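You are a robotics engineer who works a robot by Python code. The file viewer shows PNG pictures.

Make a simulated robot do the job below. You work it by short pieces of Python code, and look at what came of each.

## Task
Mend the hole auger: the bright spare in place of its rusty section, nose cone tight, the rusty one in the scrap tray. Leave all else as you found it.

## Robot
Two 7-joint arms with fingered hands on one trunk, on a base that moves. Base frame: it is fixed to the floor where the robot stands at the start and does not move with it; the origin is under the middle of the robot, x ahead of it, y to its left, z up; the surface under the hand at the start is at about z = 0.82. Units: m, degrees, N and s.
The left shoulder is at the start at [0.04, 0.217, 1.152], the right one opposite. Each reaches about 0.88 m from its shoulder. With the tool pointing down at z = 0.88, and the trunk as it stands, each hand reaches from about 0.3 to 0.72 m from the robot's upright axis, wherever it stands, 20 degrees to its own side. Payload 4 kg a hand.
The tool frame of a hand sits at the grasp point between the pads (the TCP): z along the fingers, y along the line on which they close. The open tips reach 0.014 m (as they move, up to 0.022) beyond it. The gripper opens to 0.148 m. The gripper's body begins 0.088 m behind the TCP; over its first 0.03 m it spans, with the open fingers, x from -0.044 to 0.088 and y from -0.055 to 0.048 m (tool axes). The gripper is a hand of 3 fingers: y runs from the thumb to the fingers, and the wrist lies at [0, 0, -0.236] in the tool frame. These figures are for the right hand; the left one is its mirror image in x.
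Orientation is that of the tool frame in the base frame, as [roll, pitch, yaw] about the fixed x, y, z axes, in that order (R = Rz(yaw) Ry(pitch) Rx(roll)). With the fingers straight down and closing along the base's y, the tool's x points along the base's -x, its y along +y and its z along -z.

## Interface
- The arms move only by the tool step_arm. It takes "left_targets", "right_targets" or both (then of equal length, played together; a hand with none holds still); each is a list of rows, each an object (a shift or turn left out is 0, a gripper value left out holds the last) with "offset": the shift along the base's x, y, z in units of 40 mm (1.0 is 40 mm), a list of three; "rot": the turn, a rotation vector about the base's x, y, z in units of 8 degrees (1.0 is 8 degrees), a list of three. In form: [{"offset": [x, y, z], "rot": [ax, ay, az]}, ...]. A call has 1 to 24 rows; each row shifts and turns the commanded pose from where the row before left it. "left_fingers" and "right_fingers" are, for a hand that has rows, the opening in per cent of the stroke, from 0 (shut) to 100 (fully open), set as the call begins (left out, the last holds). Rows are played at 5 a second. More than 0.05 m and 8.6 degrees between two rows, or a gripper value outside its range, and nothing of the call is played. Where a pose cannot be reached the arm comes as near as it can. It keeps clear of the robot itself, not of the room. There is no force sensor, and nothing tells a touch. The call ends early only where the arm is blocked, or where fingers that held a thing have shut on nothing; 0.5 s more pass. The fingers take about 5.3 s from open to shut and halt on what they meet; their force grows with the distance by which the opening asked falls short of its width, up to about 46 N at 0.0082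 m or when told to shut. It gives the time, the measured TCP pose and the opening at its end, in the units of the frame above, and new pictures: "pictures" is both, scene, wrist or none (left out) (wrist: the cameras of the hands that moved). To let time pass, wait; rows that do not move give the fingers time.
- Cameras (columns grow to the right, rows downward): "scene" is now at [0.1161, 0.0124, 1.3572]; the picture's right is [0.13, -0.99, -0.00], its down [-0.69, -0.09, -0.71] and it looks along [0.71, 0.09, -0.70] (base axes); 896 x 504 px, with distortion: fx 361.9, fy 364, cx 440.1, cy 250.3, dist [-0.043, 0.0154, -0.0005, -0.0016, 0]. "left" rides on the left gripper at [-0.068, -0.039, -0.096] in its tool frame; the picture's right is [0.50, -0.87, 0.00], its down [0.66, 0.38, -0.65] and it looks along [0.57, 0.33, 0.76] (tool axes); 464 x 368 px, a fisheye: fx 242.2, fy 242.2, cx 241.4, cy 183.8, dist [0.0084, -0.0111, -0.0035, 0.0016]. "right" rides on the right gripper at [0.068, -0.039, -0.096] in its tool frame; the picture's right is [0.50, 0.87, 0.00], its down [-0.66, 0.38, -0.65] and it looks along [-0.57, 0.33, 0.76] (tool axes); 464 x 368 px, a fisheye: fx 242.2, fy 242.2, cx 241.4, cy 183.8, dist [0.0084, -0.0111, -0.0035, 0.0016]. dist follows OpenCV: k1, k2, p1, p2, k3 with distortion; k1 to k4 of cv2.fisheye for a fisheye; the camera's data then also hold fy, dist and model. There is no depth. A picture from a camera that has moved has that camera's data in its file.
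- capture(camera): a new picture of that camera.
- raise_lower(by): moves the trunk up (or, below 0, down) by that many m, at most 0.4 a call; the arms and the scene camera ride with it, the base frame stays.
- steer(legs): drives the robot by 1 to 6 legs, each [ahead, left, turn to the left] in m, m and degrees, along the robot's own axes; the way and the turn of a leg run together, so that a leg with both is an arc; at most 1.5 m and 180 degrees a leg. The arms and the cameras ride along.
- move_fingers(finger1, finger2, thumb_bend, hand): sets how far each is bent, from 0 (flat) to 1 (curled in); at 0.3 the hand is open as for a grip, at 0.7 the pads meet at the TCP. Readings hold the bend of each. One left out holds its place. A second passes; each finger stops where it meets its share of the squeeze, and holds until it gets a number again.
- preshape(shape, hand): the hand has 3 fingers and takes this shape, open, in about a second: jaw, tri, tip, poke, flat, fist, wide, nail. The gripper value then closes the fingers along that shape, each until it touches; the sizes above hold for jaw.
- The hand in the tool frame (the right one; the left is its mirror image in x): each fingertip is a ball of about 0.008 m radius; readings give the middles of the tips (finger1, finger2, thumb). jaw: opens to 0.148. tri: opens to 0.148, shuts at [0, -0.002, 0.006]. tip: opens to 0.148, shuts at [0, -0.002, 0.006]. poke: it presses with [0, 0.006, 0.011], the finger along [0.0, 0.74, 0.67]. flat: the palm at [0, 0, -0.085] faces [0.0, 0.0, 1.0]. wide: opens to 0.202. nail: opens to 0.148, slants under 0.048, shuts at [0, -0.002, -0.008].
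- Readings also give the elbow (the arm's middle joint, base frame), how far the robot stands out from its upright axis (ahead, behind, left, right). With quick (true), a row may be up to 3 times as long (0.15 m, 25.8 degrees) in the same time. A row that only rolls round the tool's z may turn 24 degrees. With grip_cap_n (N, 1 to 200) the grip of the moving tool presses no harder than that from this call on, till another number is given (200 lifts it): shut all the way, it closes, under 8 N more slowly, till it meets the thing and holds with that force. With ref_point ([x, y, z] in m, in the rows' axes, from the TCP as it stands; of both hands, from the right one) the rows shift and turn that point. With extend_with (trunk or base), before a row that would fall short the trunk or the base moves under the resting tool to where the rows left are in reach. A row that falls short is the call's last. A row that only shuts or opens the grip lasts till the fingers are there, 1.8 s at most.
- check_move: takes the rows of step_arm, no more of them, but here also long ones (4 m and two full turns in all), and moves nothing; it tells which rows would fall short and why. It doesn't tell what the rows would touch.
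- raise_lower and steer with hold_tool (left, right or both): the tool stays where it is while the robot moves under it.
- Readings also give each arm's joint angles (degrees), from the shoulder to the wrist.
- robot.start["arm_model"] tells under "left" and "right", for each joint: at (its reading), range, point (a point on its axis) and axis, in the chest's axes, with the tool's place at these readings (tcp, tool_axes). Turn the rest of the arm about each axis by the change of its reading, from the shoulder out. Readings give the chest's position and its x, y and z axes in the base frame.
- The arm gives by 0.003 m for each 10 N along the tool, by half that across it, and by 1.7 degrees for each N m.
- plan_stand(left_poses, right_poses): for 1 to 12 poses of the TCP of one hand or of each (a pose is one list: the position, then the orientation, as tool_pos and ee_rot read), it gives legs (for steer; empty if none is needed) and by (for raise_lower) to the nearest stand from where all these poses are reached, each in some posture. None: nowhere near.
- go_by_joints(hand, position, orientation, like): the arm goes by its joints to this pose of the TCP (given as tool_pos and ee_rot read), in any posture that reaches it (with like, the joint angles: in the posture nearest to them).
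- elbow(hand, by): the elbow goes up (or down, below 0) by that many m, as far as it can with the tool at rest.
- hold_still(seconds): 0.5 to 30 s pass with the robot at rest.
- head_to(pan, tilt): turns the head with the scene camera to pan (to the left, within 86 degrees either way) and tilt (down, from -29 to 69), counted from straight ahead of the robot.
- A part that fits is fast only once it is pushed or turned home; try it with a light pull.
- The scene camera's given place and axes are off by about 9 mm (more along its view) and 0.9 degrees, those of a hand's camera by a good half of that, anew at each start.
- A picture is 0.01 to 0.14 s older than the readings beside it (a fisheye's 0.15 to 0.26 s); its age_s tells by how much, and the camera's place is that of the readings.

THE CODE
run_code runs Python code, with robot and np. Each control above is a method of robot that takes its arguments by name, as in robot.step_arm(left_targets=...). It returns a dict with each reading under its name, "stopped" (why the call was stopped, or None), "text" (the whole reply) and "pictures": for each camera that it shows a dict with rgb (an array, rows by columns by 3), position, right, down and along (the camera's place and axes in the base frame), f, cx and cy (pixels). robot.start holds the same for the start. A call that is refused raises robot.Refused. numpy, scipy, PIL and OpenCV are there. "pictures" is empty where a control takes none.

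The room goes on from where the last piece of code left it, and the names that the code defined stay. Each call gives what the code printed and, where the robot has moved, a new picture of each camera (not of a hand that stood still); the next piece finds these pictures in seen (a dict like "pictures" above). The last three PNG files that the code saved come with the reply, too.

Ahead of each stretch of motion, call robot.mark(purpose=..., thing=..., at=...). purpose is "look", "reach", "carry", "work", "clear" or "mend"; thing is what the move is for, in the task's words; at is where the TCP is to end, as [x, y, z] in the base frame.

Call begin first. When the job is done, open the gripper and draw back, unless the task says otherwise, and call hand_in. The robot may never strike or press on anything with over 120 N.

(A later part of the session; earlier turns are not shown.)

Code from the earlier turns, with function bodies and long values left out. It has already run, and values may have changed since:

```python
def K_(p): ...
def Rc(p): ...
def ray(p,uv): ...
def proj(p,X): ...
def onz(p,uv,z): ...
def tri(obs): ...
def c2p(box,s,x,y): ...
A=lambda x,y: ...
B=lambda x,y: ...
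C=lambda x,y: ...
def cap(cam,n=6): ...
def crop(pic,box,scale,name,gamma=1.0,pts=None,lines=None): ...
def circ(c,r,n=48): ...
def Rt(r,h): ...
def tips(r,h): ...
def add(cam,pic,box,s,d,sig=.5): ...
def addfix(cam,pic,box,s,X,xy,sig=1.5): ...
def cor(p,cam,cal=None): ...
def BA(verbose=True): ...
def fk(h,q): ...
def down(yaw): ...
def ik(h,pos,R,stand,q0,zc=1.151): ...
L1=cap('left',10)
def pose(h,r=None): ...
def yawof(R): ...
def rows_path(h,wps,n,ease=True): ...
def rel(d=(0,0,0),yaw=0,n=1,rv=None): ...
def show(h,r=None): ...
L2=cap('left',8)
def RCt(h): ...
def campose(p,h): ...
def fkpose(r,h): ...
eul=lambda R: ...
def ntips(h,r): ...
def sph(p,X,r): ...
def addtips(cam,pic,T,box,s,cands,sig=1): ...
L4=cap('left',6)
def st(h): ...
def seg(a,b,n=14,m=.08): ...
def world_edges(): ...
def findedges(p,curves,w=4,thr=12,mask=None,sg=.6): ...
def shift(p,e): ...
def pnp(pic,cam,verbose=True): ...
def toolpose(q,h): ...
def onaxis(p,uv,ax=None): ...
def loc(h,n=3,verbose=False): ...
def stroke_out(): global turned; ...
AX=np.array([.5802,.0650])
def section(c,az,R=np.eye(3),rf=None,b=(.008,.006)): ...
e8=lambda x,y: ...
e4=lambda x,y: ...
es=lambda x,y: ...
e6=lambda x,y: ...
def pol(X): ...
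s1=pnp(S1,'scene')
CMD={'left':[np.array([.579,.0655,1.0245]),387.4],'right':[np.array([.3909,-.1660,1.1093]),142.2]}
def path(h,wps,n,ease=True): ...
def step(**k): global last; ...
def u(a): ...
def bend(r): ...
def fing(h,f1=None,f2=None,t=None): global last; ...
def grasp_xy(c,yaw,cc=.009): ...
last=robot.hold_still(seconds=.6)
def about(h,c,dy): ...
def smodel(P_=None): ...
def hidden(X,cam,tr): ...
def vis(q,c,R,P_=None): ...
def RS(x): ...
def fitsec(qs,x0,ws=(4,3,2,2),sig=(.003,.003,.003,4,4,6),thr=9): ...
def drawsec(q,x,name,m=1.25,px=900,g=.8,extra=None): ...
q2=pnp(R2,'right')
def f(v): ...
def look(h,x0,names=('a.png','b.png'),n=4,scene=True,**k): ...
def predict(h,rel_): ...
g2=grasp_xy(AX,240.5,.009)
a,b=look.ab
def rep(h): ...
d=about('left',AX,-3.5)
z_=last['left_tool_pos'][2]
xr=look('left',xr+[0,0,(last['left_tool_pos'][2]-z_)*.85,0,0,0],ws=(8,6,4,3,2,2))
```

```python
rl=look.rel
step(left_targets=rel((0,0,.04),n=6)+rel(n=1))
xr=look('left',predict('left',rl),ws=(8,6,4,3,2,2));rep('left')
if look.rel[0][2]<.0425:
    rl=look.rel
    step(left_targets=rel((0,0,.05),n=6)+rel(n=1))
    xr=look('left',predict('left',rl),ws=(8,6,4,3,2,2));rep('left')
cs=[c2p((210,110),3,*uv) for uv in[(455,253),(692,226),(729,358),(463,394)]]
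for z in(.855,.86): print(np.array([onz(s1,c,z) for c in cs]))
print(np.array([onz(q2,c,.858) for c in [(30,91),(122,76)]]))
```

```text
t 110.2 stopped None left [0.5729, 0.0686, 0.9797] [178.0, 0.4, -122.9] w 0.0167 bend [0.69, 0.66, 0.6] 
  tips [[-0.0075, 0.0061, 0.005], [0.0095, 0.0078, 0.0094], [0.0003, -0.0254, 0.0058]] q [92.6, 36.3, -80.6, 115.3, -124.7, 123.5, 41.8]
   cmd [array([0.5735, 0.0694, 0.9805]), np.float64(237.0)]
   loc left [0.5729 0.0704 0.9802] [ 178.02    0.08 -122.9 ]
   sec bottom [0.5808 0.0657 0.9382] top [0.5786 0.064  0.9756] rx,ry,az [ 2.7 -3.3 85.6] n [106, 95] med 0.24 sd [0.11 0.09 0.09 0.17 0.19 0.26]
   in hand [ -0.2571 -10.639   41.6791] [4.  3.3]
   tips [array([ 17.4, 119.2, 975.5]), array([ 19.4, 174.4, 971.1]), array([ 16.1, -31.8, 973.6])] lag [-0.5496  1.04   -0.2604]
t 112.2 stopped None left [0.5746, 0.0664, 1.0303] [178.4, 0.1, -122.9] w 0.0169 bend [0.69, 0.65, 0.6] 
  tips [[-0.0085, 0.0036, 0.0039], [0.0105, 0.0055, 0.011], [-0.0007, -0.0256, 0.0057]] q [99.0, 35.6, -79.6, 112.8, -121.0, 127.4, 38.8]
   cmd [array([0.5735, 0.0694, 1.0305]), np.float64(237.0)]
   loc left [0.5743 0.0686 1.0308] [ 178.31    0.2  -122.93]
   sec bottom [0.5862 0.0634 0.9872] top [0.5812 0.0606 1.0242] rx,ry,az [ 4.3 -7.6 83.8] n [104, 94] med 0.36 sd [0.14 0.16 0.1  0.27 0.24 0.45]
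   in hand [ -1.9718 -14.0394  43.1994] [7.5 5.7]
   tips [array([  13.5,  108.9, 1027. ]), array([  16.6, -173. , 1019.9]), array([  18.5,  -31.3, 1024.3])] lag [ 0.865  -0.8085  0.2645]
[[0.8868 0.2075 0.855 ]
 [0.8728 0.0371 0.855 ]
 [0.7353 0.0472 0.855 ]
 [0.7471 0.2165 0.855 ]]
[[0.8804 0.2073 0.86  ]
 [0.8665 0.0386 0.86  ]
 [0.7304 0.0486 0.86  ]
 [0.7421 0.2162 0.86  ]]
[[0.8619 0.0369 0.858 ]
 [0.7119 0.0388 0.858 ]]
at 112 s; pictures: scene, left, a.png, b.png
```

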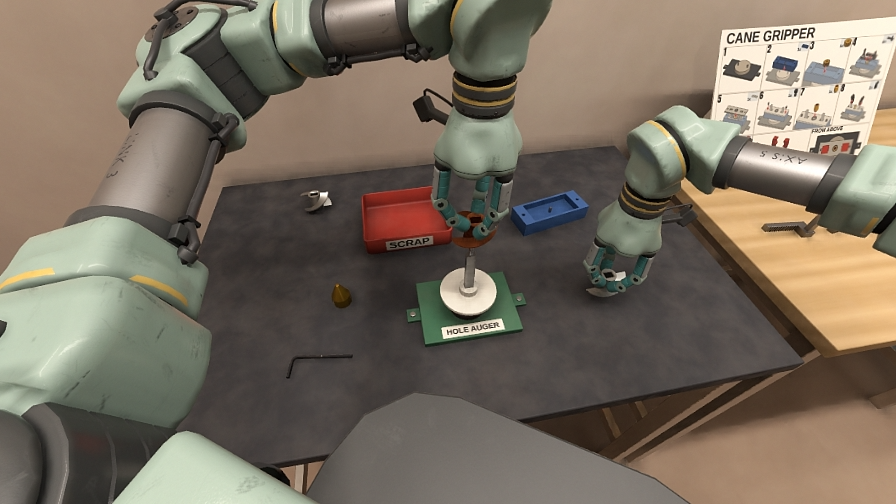

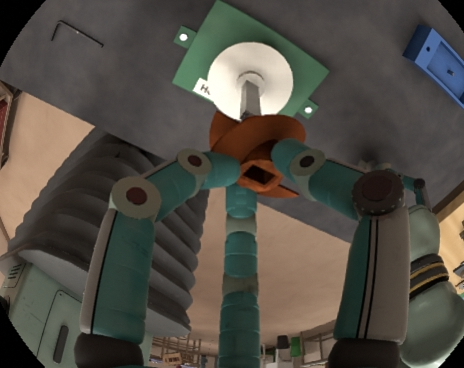

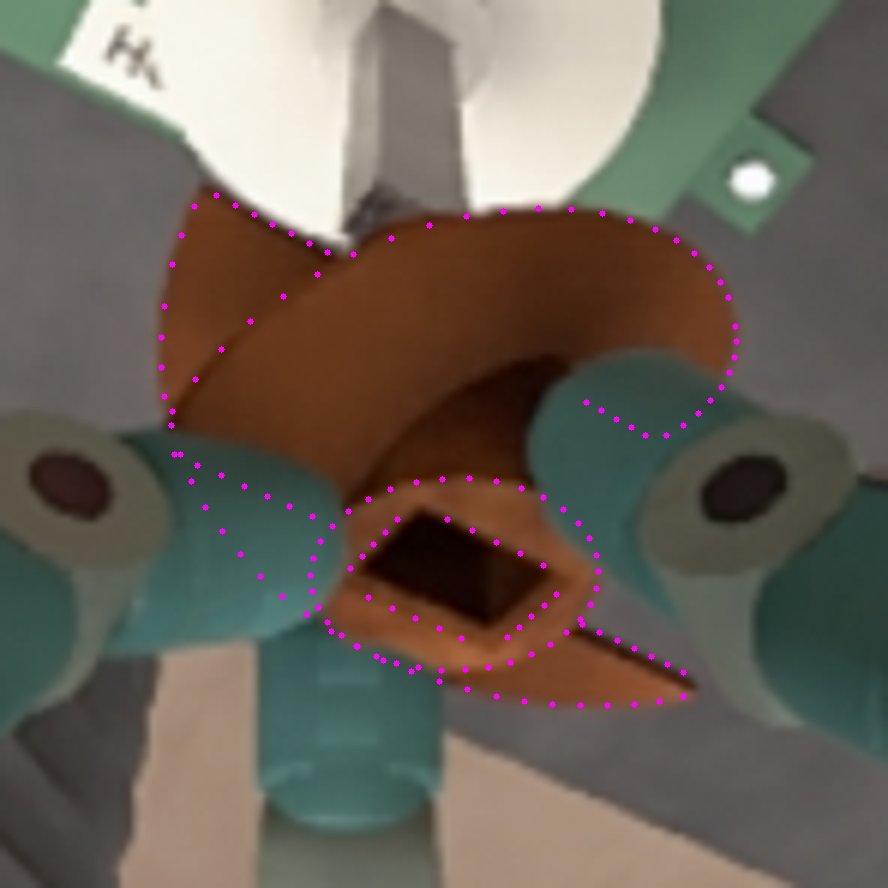

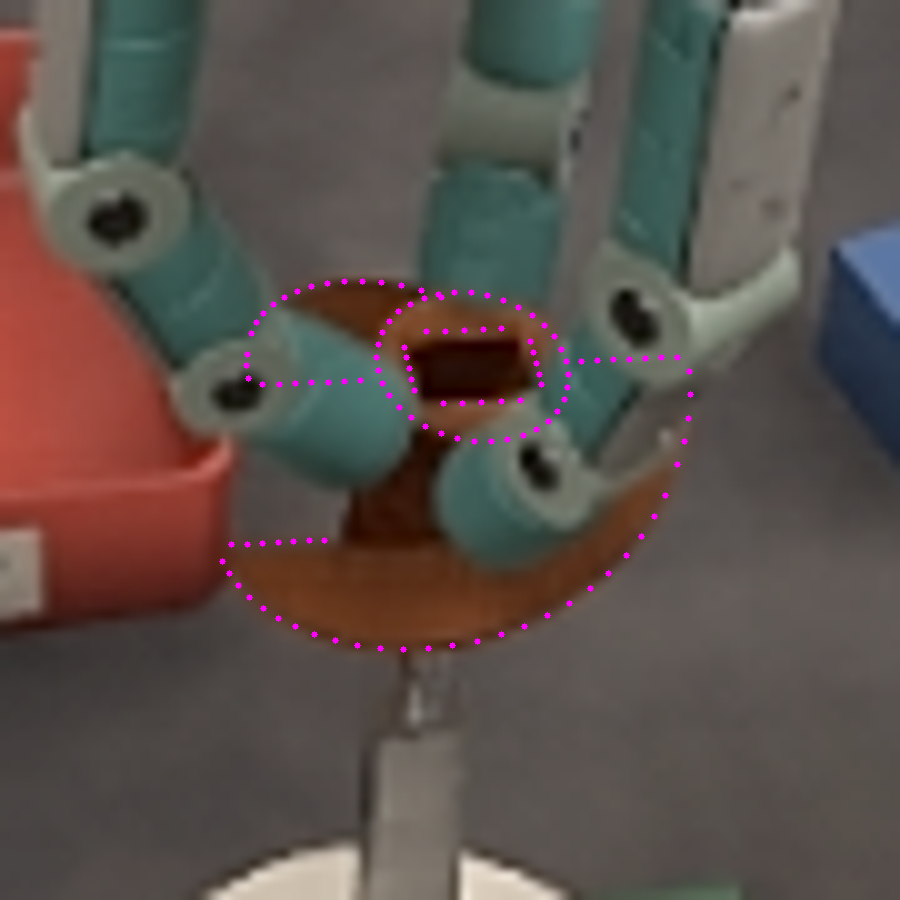

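```python
LSH2=look.q;SSH2=look.qs;rl=look.rel
rows=path('left',[(.3,(.65,.09,1.012),237),(.7,(.762,.123,.932),237),(1,(.790,.13,.878),237)],10)+rel((0,0,-.008),n=2)
step(left_targets=rows)
def look2(h,x0,names=('a.png','b.png'),n=4,**k):
    q=cor(cap(h,n),h);a,b=toolpose(q,h);print('   cam',a,eul(b));qs=pnp(cap('scene',n),'scene',False)
    x=fitsec([q],x0,**k);drawsec(q,x,names[0],m=1.5);drawsec(qs,x,names[1],m=2.2)
    look.rel=(b.T@(x[:3]-a),b.T@RS(x));look.q=q;look.qs=qs;look.ab=(a,b)
    print('   in hand',look.rel[0]*1000,np.round(np.degrees(look.rel[1][:2,2]),1));return x
xr=look2('left',predict('left',rl),ws=(8,6,4,3,2,2))
```

```text
t 115.1 stopped None left [0.7906, 0.1284, 0.8683] [178.4, 0.1, -122.9] w 0.0172 bend [0.69, 0.62, 0.61] 
  tips [[-0.0039, 0.0091, 0.0071], [0.0165, 0.0064, 0.0131], [0.0002, -0.0232, 0.005]] q [85.0, 45.3, -89.2, 79.1, -126.1, 106.4, 4.9]
   cmd [array([0.79, 0.13, 0.87]), np.float64(237.0)]
   cam [0.7931 0.1293 0.8705] [ 178.27    0.21 -122.82]
   sec bottom [0.8034 0.1223 0.827 ] top [0.7964 0.1227 0.8639] rx,ry,az [ -0.6 -10.7  89.3] n [106] med 0.3 sd [0.23 0.15 0.25 0.19 0.23 0.45]
   in hand [  0.4225 -13.7474  43.0384] [ 5. 11.]
at 115 s; pictures: scene, left, a.png, b.png
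```

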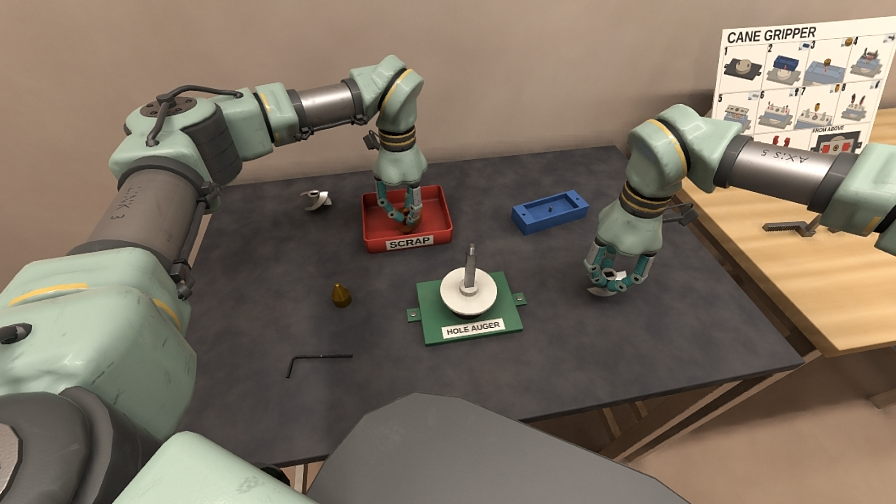

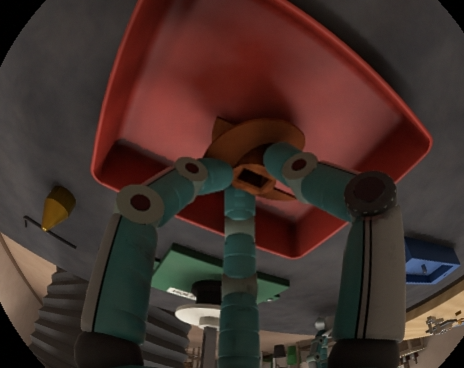

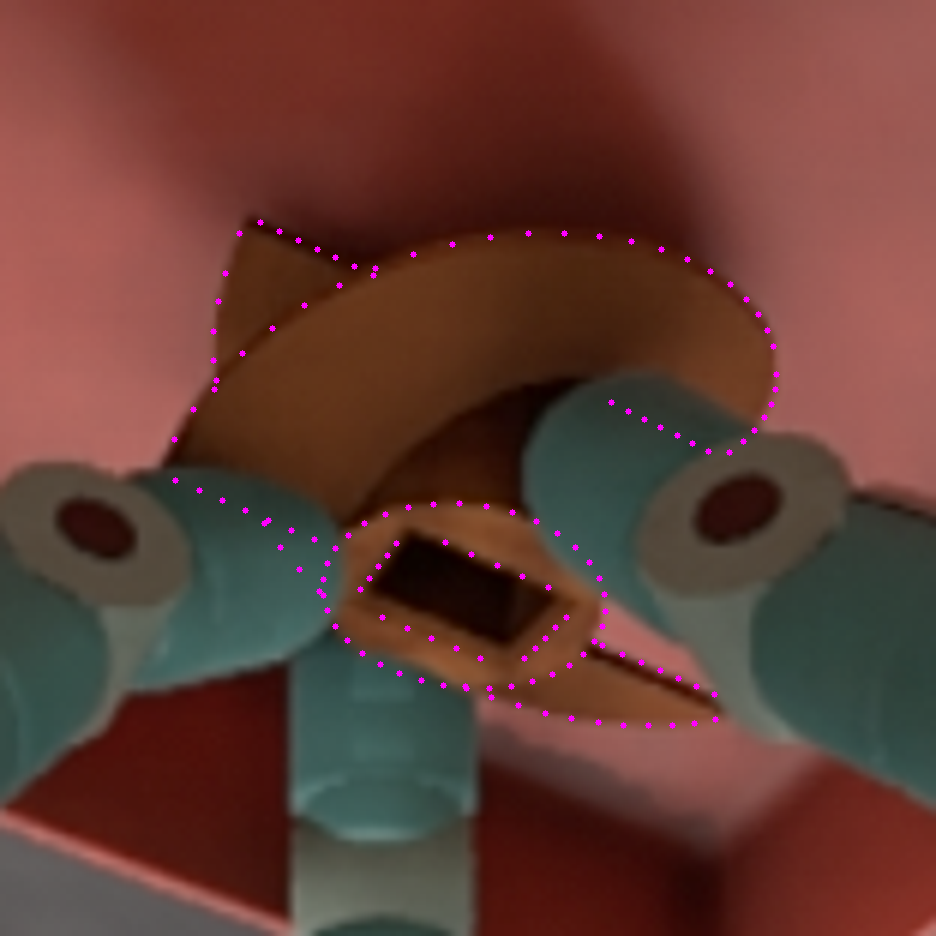

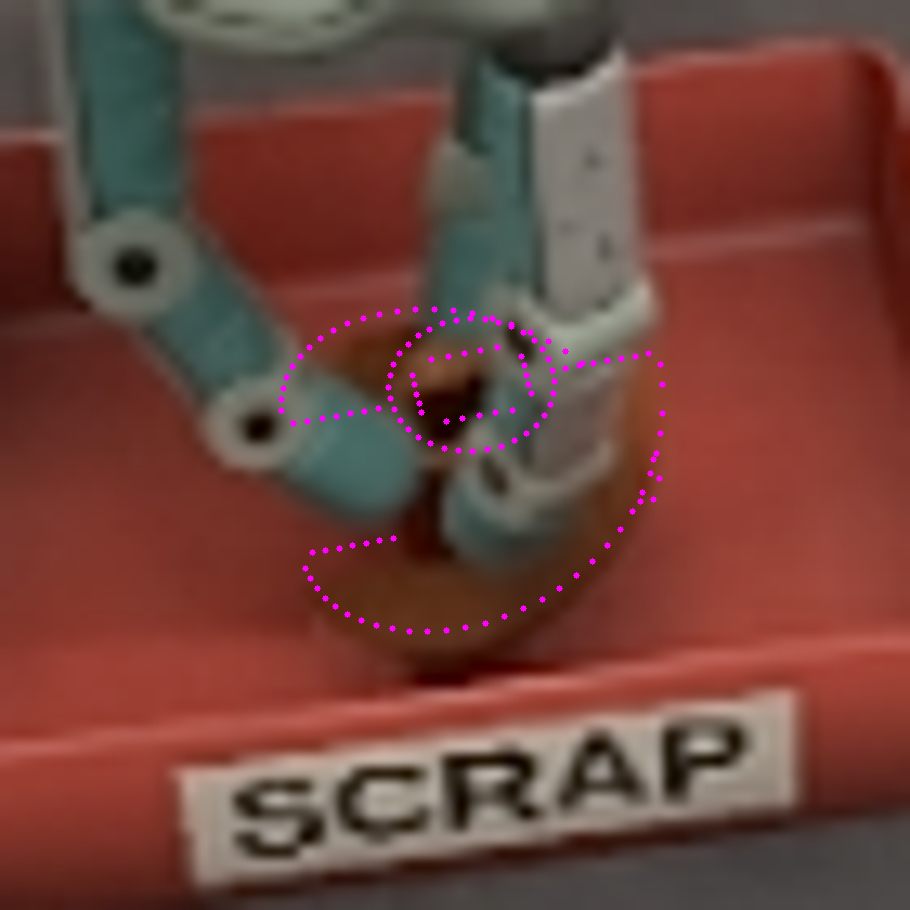

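```python
xs=fitsec([look.qs,pnp(L1,'left'),pnp(L2,'left'),pnp(L4,'left')],[.913,.304,.8195,0,0,84],ws=(4,3,2,2),sig=(.005,.005,.002,.3,.3,6))
robot.mark(purpose='clear',thing='rusty section',at=[.787,.132,.90])
fing('left',.0125,.0125,.038)
xr=look2('left',[xr[0],xr[1],.8235,0,0,xr[5]],ws=(10,8,6,4,3,2,2))
drawsec(look.qs,xs,'c.png',m=2)
```

```text
pnp 88 med 0.23 [ 0.3  0.8 -0.3] [-0.13  0.06 -0.05]
pnp 120 med 0.21 [-0.3  0.2  1.2] [-0.05 -0.05 -0.04]
pnp 103 med 0.28 [ 1.1  1.4 -0.5] [0.05 0.04 0.02]
   sec bottom [0.9145 0.3059 0.8184] top [0.9148 0.3065 0.8559] rx,ry,az [-1.   0.4 86. ] n [134, 143, 129, 125] med 0.31 sd [0.31 0.21 0.25 0.29 0.28 0.49]
t 116.1 stopped None left [0.7903, 0.1287, 0.8683] [178.4, 0.1, -122.9] w 0.0326 bend [0.67, 0.57, 0.53] 
  tips [[-0.0109, 0.0065, 0.0062], [0.0237, 0.0152, 0.0119], [-0.0008, -0.0401, 0.006]] q [84.9, 45.4, -89.2, 79.3, -126.1, 106.4, 4.9]
   cam [0.7927 0.1296 0.8706] [ 178.31    0.2  -122.8 ]
   sec bottom [0.7902 0.115  0.801 ] top [0.7847 0.116  0.8381] rx,ry,az [-1.6 -8.5 87.8] n [58] med 0.88 sd [0.61 0.58 0.73 0.66 0.57 0.88]
   in hand [13.8861 -7.8866 69.3004] [3.  9.6]
at 116 s; pictures: scene, left, a.png, b.png, c.png
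```

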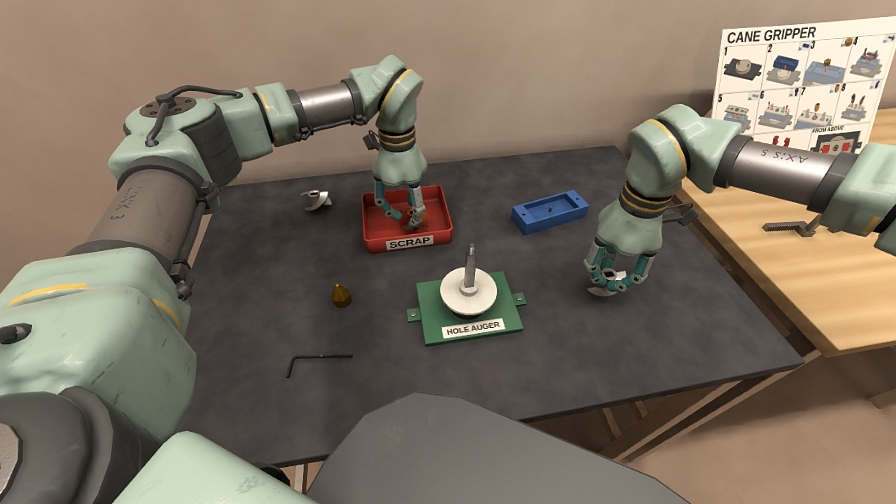

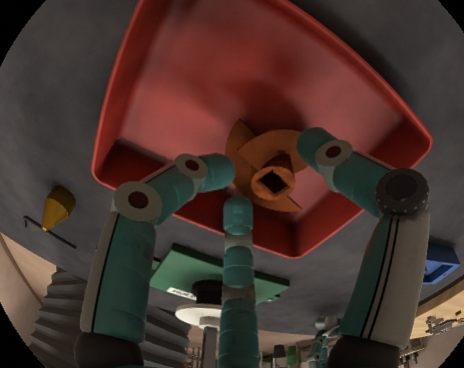

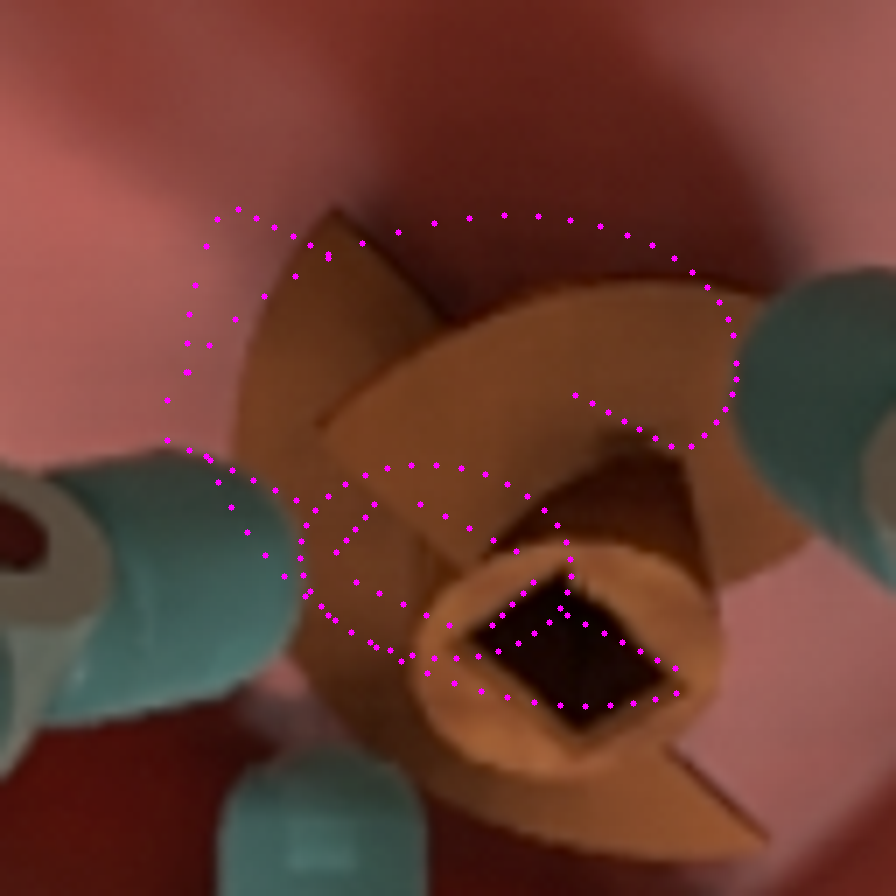

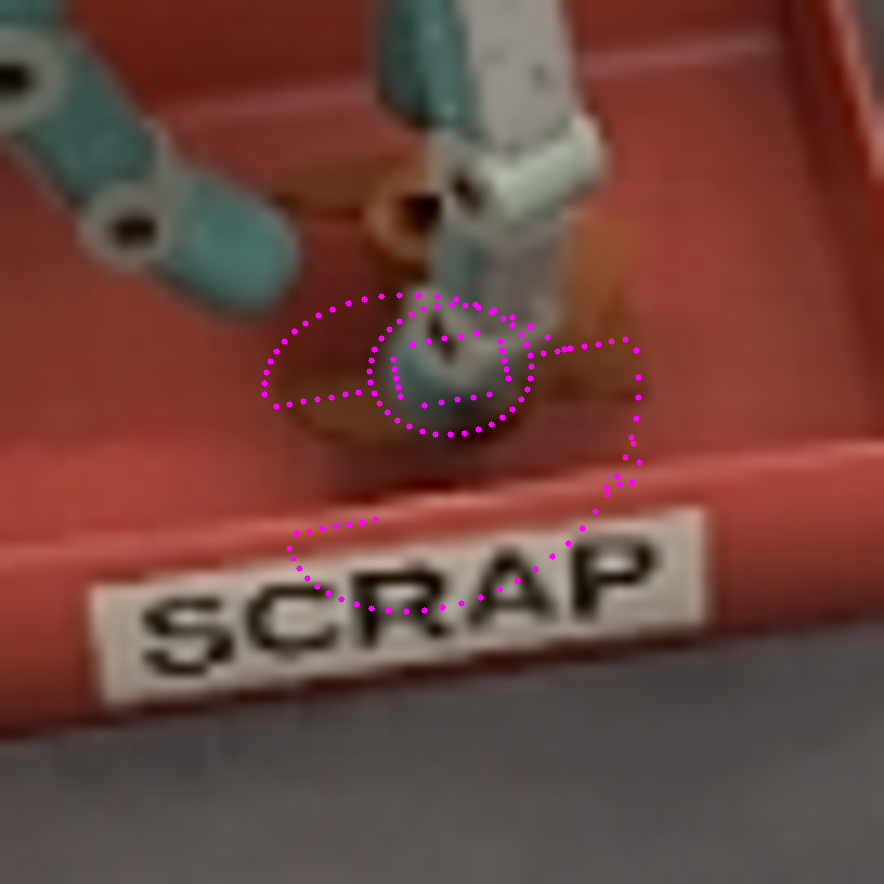

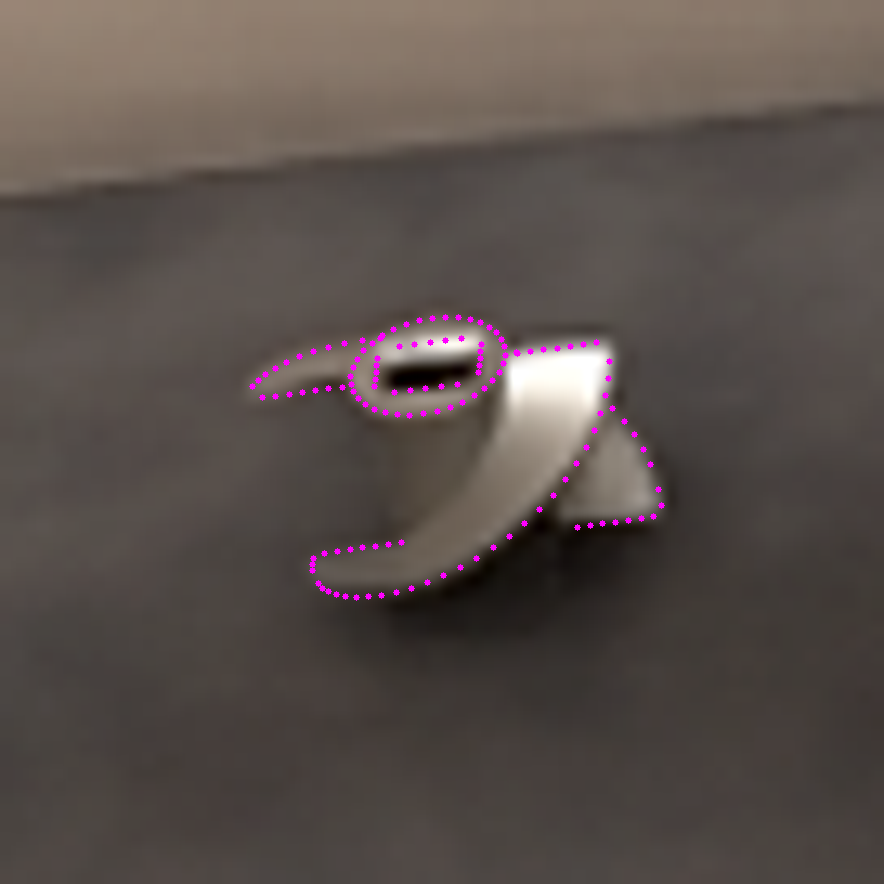

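```python
def addrot(rows,rv,i0=0,i1=None):
    i1=len(rows) if i1 is None else i1
    for r_ in rows[i0:i1]: r_['rot']=(np.array(r_['rot'])+np.array(rv)/8/(i1-i0)).tolist()
    return rows
gS=grasp_xy(xs[:2],239,.0138);print(gS)
rows=path('left',[(.3,(.789,.132,.905),237),(.7,(.865,.247,.912),238),(1,(*gS,.886),239)],13)
addrot(rows,(-.8,-1.45,0),3);rows+=rel(n=2)
c=robot.check_move(left_targets=rows+rel((0,0,-.032),n=3))['text'];print(c)
if c.startswith('every row'):
    robot.mark(purpose='reach',thing='bright spare',at=[float(gS[0]),float(gS[1]),.856])
    step(left_targets=rows,left_fingers=39)
    fing('left',.0125,.0125)
    xs=look2('left',xs,ws=(8,6,4,3,2,2),sig=(.005,.005,.003,.3,.3,6));rep('left')
    xs2=fitsec([look.q,look.qs],xs,sig=(.005,.005,.003,.3,.3,6))
```

```text
[0.9027 0.313 ]
every row is in reach
left fingertips at the last pose, as now bent (base frame): [[0.902, 0.325, 0.848], [0.877, 0.299, 0.842], [0.937, 0.291, 0.848]]
t 119.2 stopped None left [0.9036, 0.3118, 0.8857] [179.9, 0.1, -120.9] w 0.0568 bend [0.54, 0.54, 0.55] 
  tips [[-0.0324, 0.0184, 0.0053], [0.0321, 0.0187, 0.0062], [-0.0001, -0.0372, 0.0057]] q [88.4, 58.2, -92.8, 58.9, -121.3, 103.7, -25.0]
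   cmd [array([0.9027, 0.313 , 0.886 ]), np.float64(239.0)]
t 120.1 stopped None left [0.9036, 0.3115, 0.8858] [179.9, 0.2, -120.9] w 0.0303 bend [0.67, 0.67, 0.55] 
  tips [[-0.0121, 0.0064, 0.0058], [0.0129, 0.007, 0.0067], [0.0006, -0.0359, 0.0065]] q [88.4, 58.2, -92.8, 59.0, -121.3, 103.7, -24.9]
   cam [0.9048 0.312  0.8863] [ 179.87    0.19 -120.93]
   sec bottom [0.9149 0.3036 0.8193] top [0.9146 0.3032 0.8568] rx,ry,az [ 0.6 -0.4 83.7] n [131] med 0.17 sd [0.17 0.13 0.21 0.19 0.22 0.43]
   in hand [  2.3261 -13.1484  66.9699] [0.5 0.2]
   tips [array([416.9,  38.7, 880.5]), array([393.3,  37.5, 879.5]), array([422. ,  32.7, 879.7])] lag [ 2.0636 -0.9439  0.2625]
   sec bottom [0.9144 0.3034 0.819 ] top [0.9145 0.3031 0.8565] rx,ry,az [ 0.5  0.2 86. ] n [129, 124] med 0.36 sd [0.12 0.1  0.13 0.17 0.18 0.33]
at 120 s; pictures: scene, left, a.png, b.png
```

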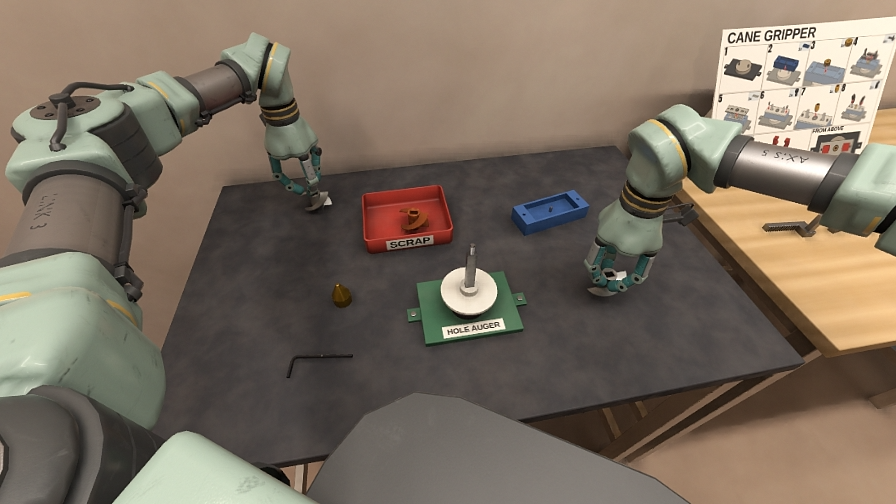

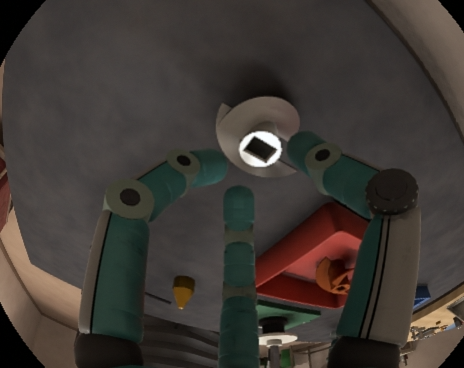

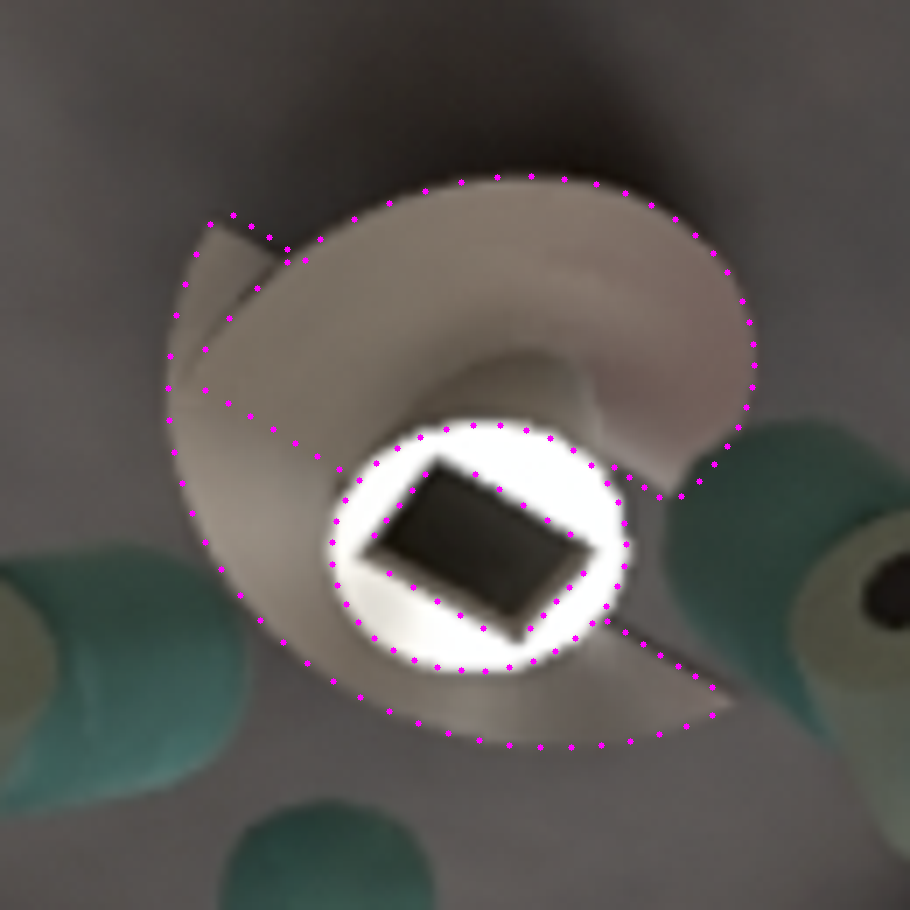

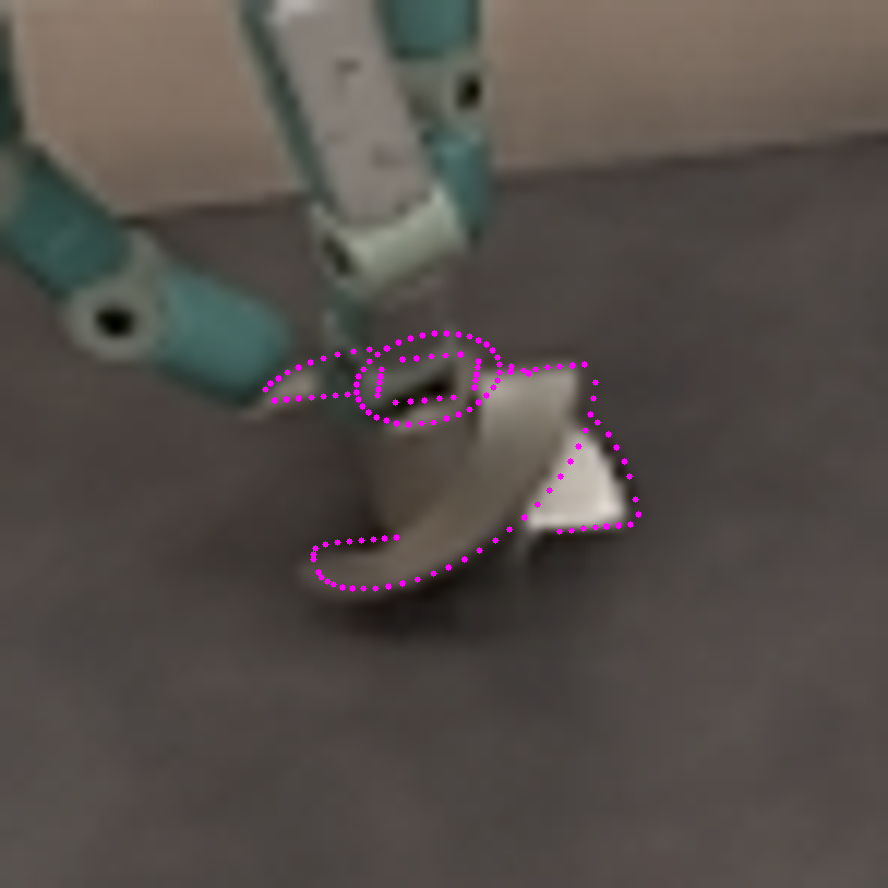

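```python
a,b=look.ab;d=b@(look.rel[0]-np.array([0,-.0135,.0372]));print(d)
step(left_targets=rel((d[0],d[1],-.010),yaw=-1,n=2)+rel((0,0,d[2]+.010),n=4)+rel(n=2),grip_cap_n=45)
xs=look2('left',xs,ws=(8,6,4,3,2,2),sig=(.005,.005,.003,1,1,6))
def rept(h):
    c,R=look.rel;T=(np.array(last[h+'_fingertips'])-c)@R;print('   tips on part (r,phi,h)',[np.round([np.hypot(*t[:2])*1000,np.degrees(np.arctan2(t[1],t[0]))%180,t[2]*1000],1) for t in T])
rept('left')
```

```text
[-0.0015 -0.0017 -0.0298]
t 122.3 stopped None left [0.9016, 0.3099, 0.8585] [179.8, 0.0, -121.9] w 0.0302 bend [0.67, 0.66, 0.55] 
  tips [[-0.0121, 0.0064, 0.0058], [0.0142, 0.0069, 0.0064], [0.0006, -0.0359, 0.0065]] q [84.5, 57.8, -91.7, 58.4, -120.0, 99.9, -24.3]
   cmd [array([0.9012, 0.3113, 0.8562]), np.float64(238.0)]
   cam [0.9022 0.3108 0.8587] [ 179.79    0.03 -122.  ]
   sec bottom [0.9137 0.3028 0.8202] top [0.9124 0.3019 0.8577] rx,ry,az [ 1.4 -1.9 86.3] n [108] med 0.21 sd [0.18 0.12 0.19 0.2  0.19 0.25]
   in hand [  0.6966 -14.0409  38.4489] [2.2 1. ]
   tips on part (r,phi,h) [array([24.3, 26.4, 32.5]), array([23.8, 92.7, 32.9]), array([22.5, 65. , 31.5])]
at 122 s; pictures: scene, left, a.png, b.png
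```

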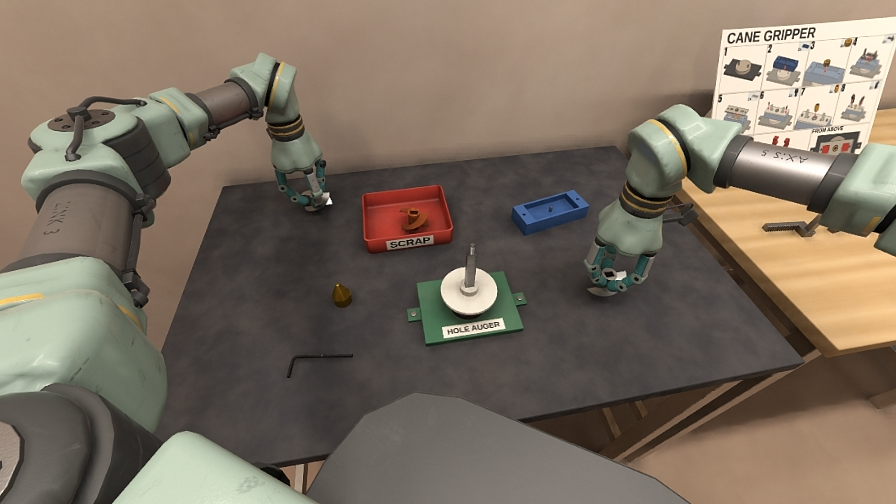

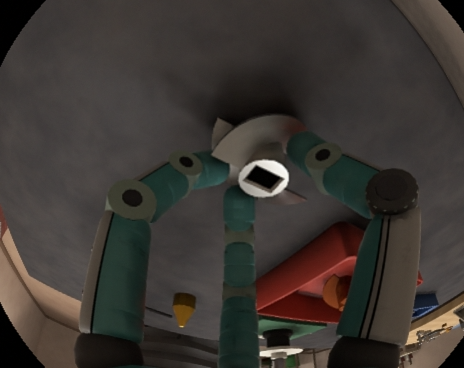

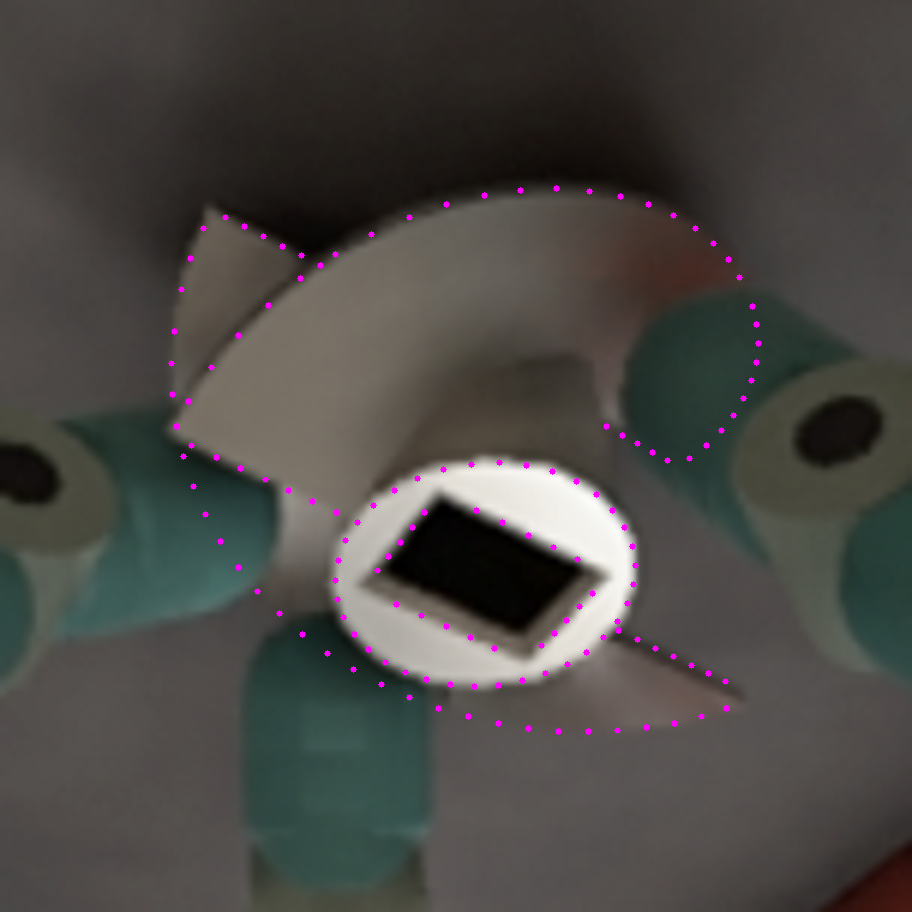

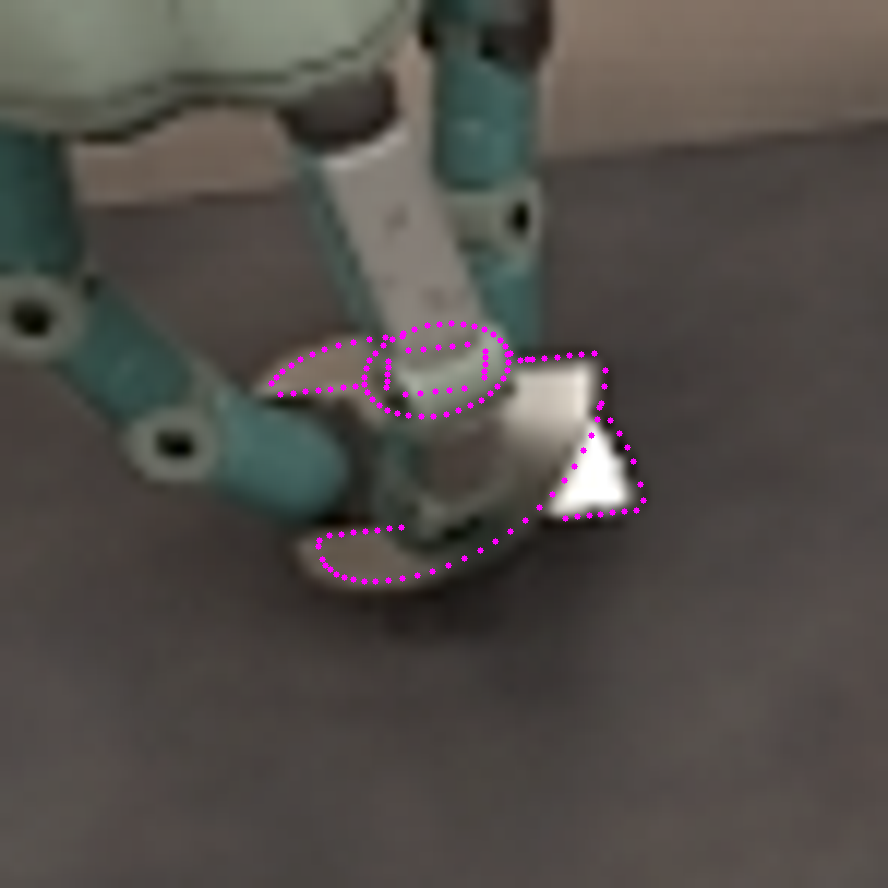

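```python
a,b=look.ab;d=b@np.array([.0007,-.003,0]);d2=about('left',xs[:2]-(a-CMD['left'][0])[:2],-2);ax=u(236+180)
TILT_L=np.array([3*ax[0],3*ax[1],0]);print(TILT_L)
step(left_targets=rel((d[0]+d2[0],d[1]+d2[1],.0015),rv=(TILT_L[0],TILT_L[1],-2),n=2)+rel(n=1))
xs=look2('left',xs,names=('c.png','b.png'),ws=(8,6,4,3,2,2));rept('left')
fing('left',.0112,.0112,.0255)
xs=look2('left',xs,ws=(8,6,4,3,2,2));rept('left')
```

```text
[1.6776 2.4871 0.    ]
t 124.4 stopped None left [0.9028, 0.3068, 0.8581] [176.8, 0.5, -124.1] w 0.0302 bend [0.67, 0.67, 0.55] 
  tips [[-0.0121, 0.0064, 0.0058], [0.0123, 0.0069, 0.0063], [0.0006, -0.0359, 0.0065]] q [85.7, 54.6, -94.0, 53.1, -120.1, 103.1, -30.0]
   cmd [array([0.9037, 0.3095, 0.8577]), np.float64(236.0)]
   cam [0.9039 0.3085 0.8583] [ 176.76    0.4  -124.07]
   sec bottom [0.9136 0.3021 0.8194] top [0.9137 0.302  0.8569] rx,ry,az [ 0.2  0.3 91.1] n [107] med 0.21 sd [0.19 0.2  0.18 0.29 0.24 0.34]
   in hand [  0.1643 -13.7078  38.1746] [-0.4  2.9]
   tips on part (r,phi,h) [array([22. , 21.7, 33.4]), array([22.6, 87.9, 32.8]), array([23.8, 53.3, 30.5])]
t 125.5 stopped None left [0.9032, 0.3073, 0.8581] [176.8, 0.5, -124.1] w 0.0204 bend [0.67, 0.68, 0.61] 
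  tips [[-0.0102, 0.0072, 0.0055], [0.0106, 0.0066, 0.0066], [-0.0004, -0.0271, 0.0068]] q [85.7, 54.6, -94.0, 52.9, -120.0, 103.1, -30.2]
   cam [0.9042 0.309  0.8583] [ 176.74    0.38 -124.05]
   sec bottom [0.9114 0.3053 0.8196] top [0.9114 0.305  0.8571] rx,ry,az [ 0.5 -0.  88.3] n [100] med 0.16 sd [0.19 0.14 0.17 0.2  0.27 0.39]
   in hand [ -0.7483 -10.2309  38.1656] [0. 3.]
   tips on part (r,phi,h) [array([18.3, 26.5, 33.5]), array([18.9, 94.4, 32.4]), array([18.5, 56.6, 30.4])]
at 126 s; pictures: scene, left, c.png, a.png, b.png
```

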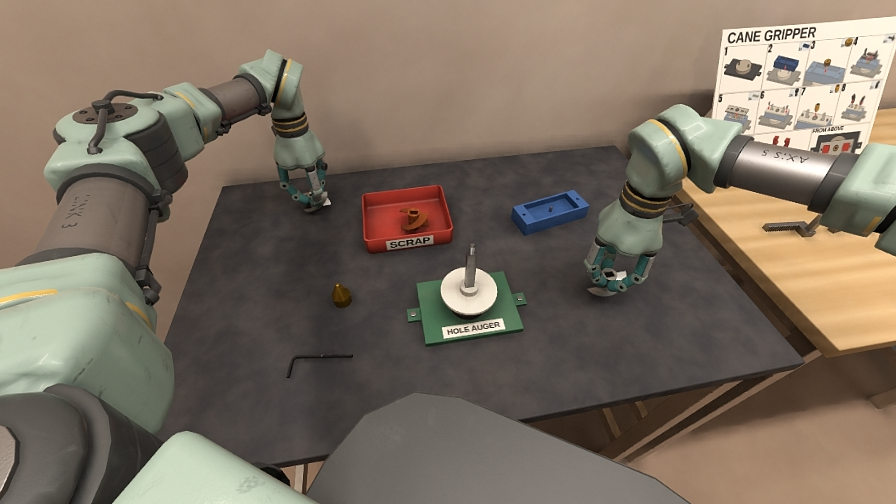

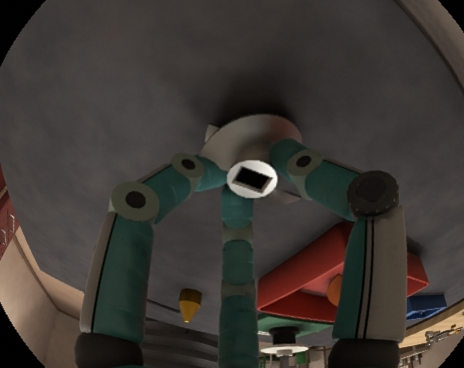

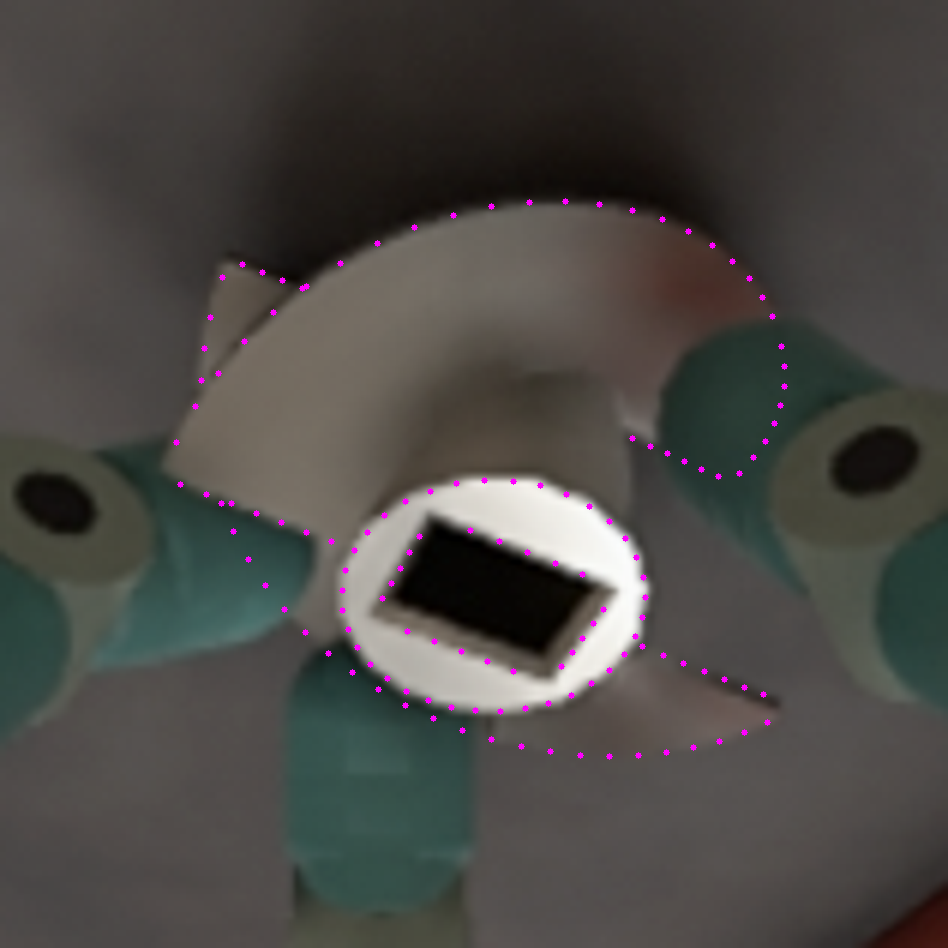

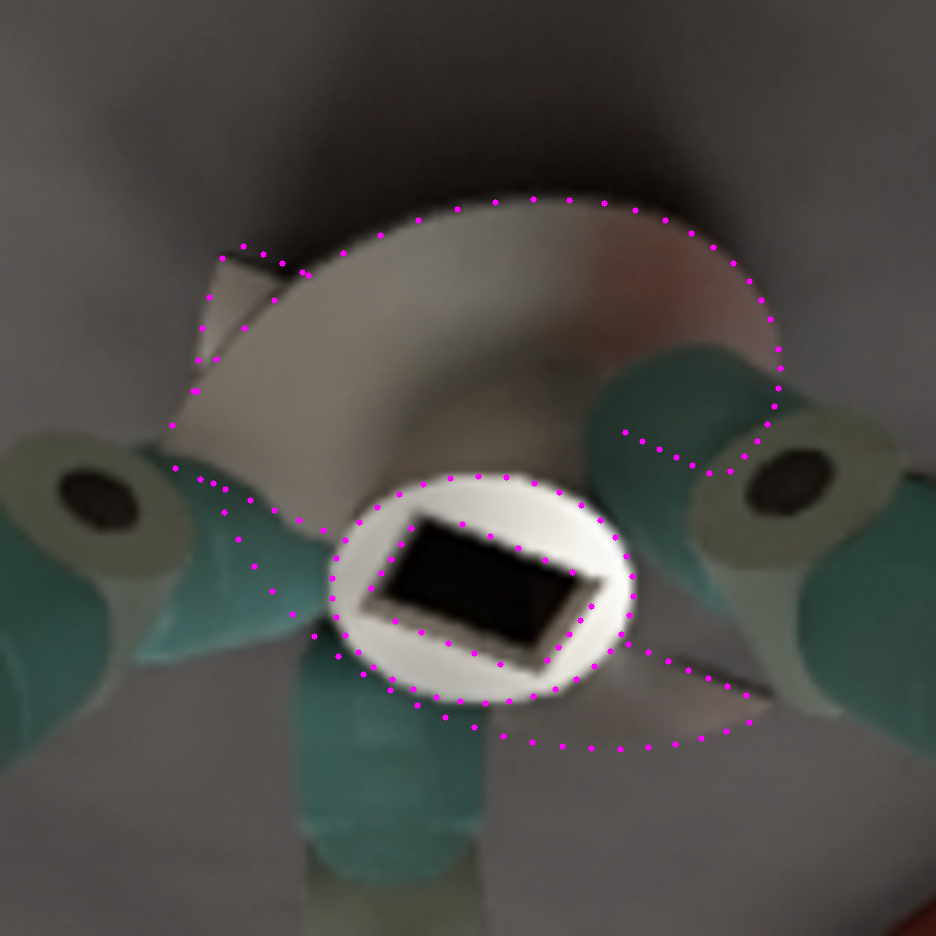

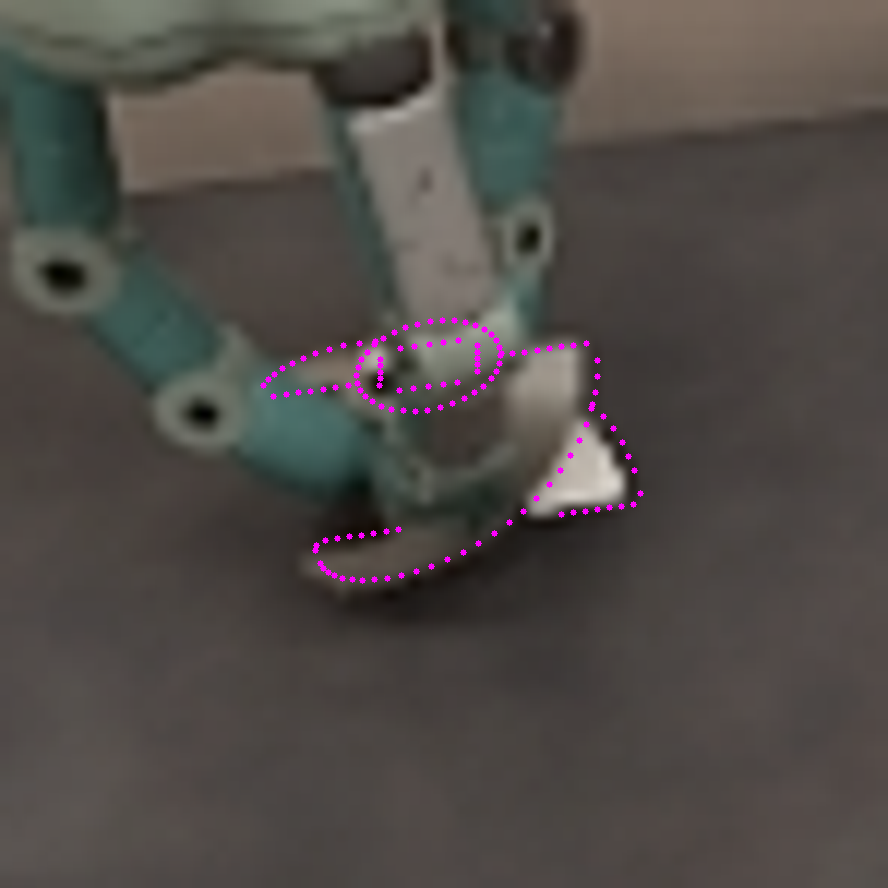

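```python
rl=look.rel
robot.mark(purpose='carry',thing='bright spare',at=[.572,.070,.924])
step(left_targets=rel((0,0,.015),n=4)+rel(n=1))
xs=look2('left',predict('left',rl),ws=(8,6,4,3,2,2));rept('left')
```

```text
t 126.8 stopped None left [0.9037, 0.3079, 0.8728] [176.8, 0.5, -124.1] w 0.0204 bend [0.68, 0.68, 0.6] 
  tips [[-0.011, 0.0069, 0.0054], [0.0092, 0.0074, 0.0055], [-0.0004, -0.0271, 0.0068]] q [87.8, 54.9, -94.7, 53.7, -120.7, 105.2, -30.8]
   cmd [array([0.9037, 0.3095, 0.8727]), np.float64(236.0)]
   cam [0.9036 0.3085 0.8729] [ 176.85    0.4  -124.04]
   sec bottom [0.9115 0.3044 0.8343] top [0.9106 0.3046 0.8718] rx,ry,az [-0.3 -1.3 87.1] n [99] med 0.2 sd [0.21 0.15 0.18 0.22 0.29 0.48]
   in hand [ -0.7668 -10.9779  38.0667] [0.1 4.4]
   tips on part (r,phi,h) [array([18.4, 25. , 33.9]), array([18.7, 91. , 33.9]), array([18.5, 57.9, 29.9])]
at 127 s; pictures: scene, left, a.png, b.png
```

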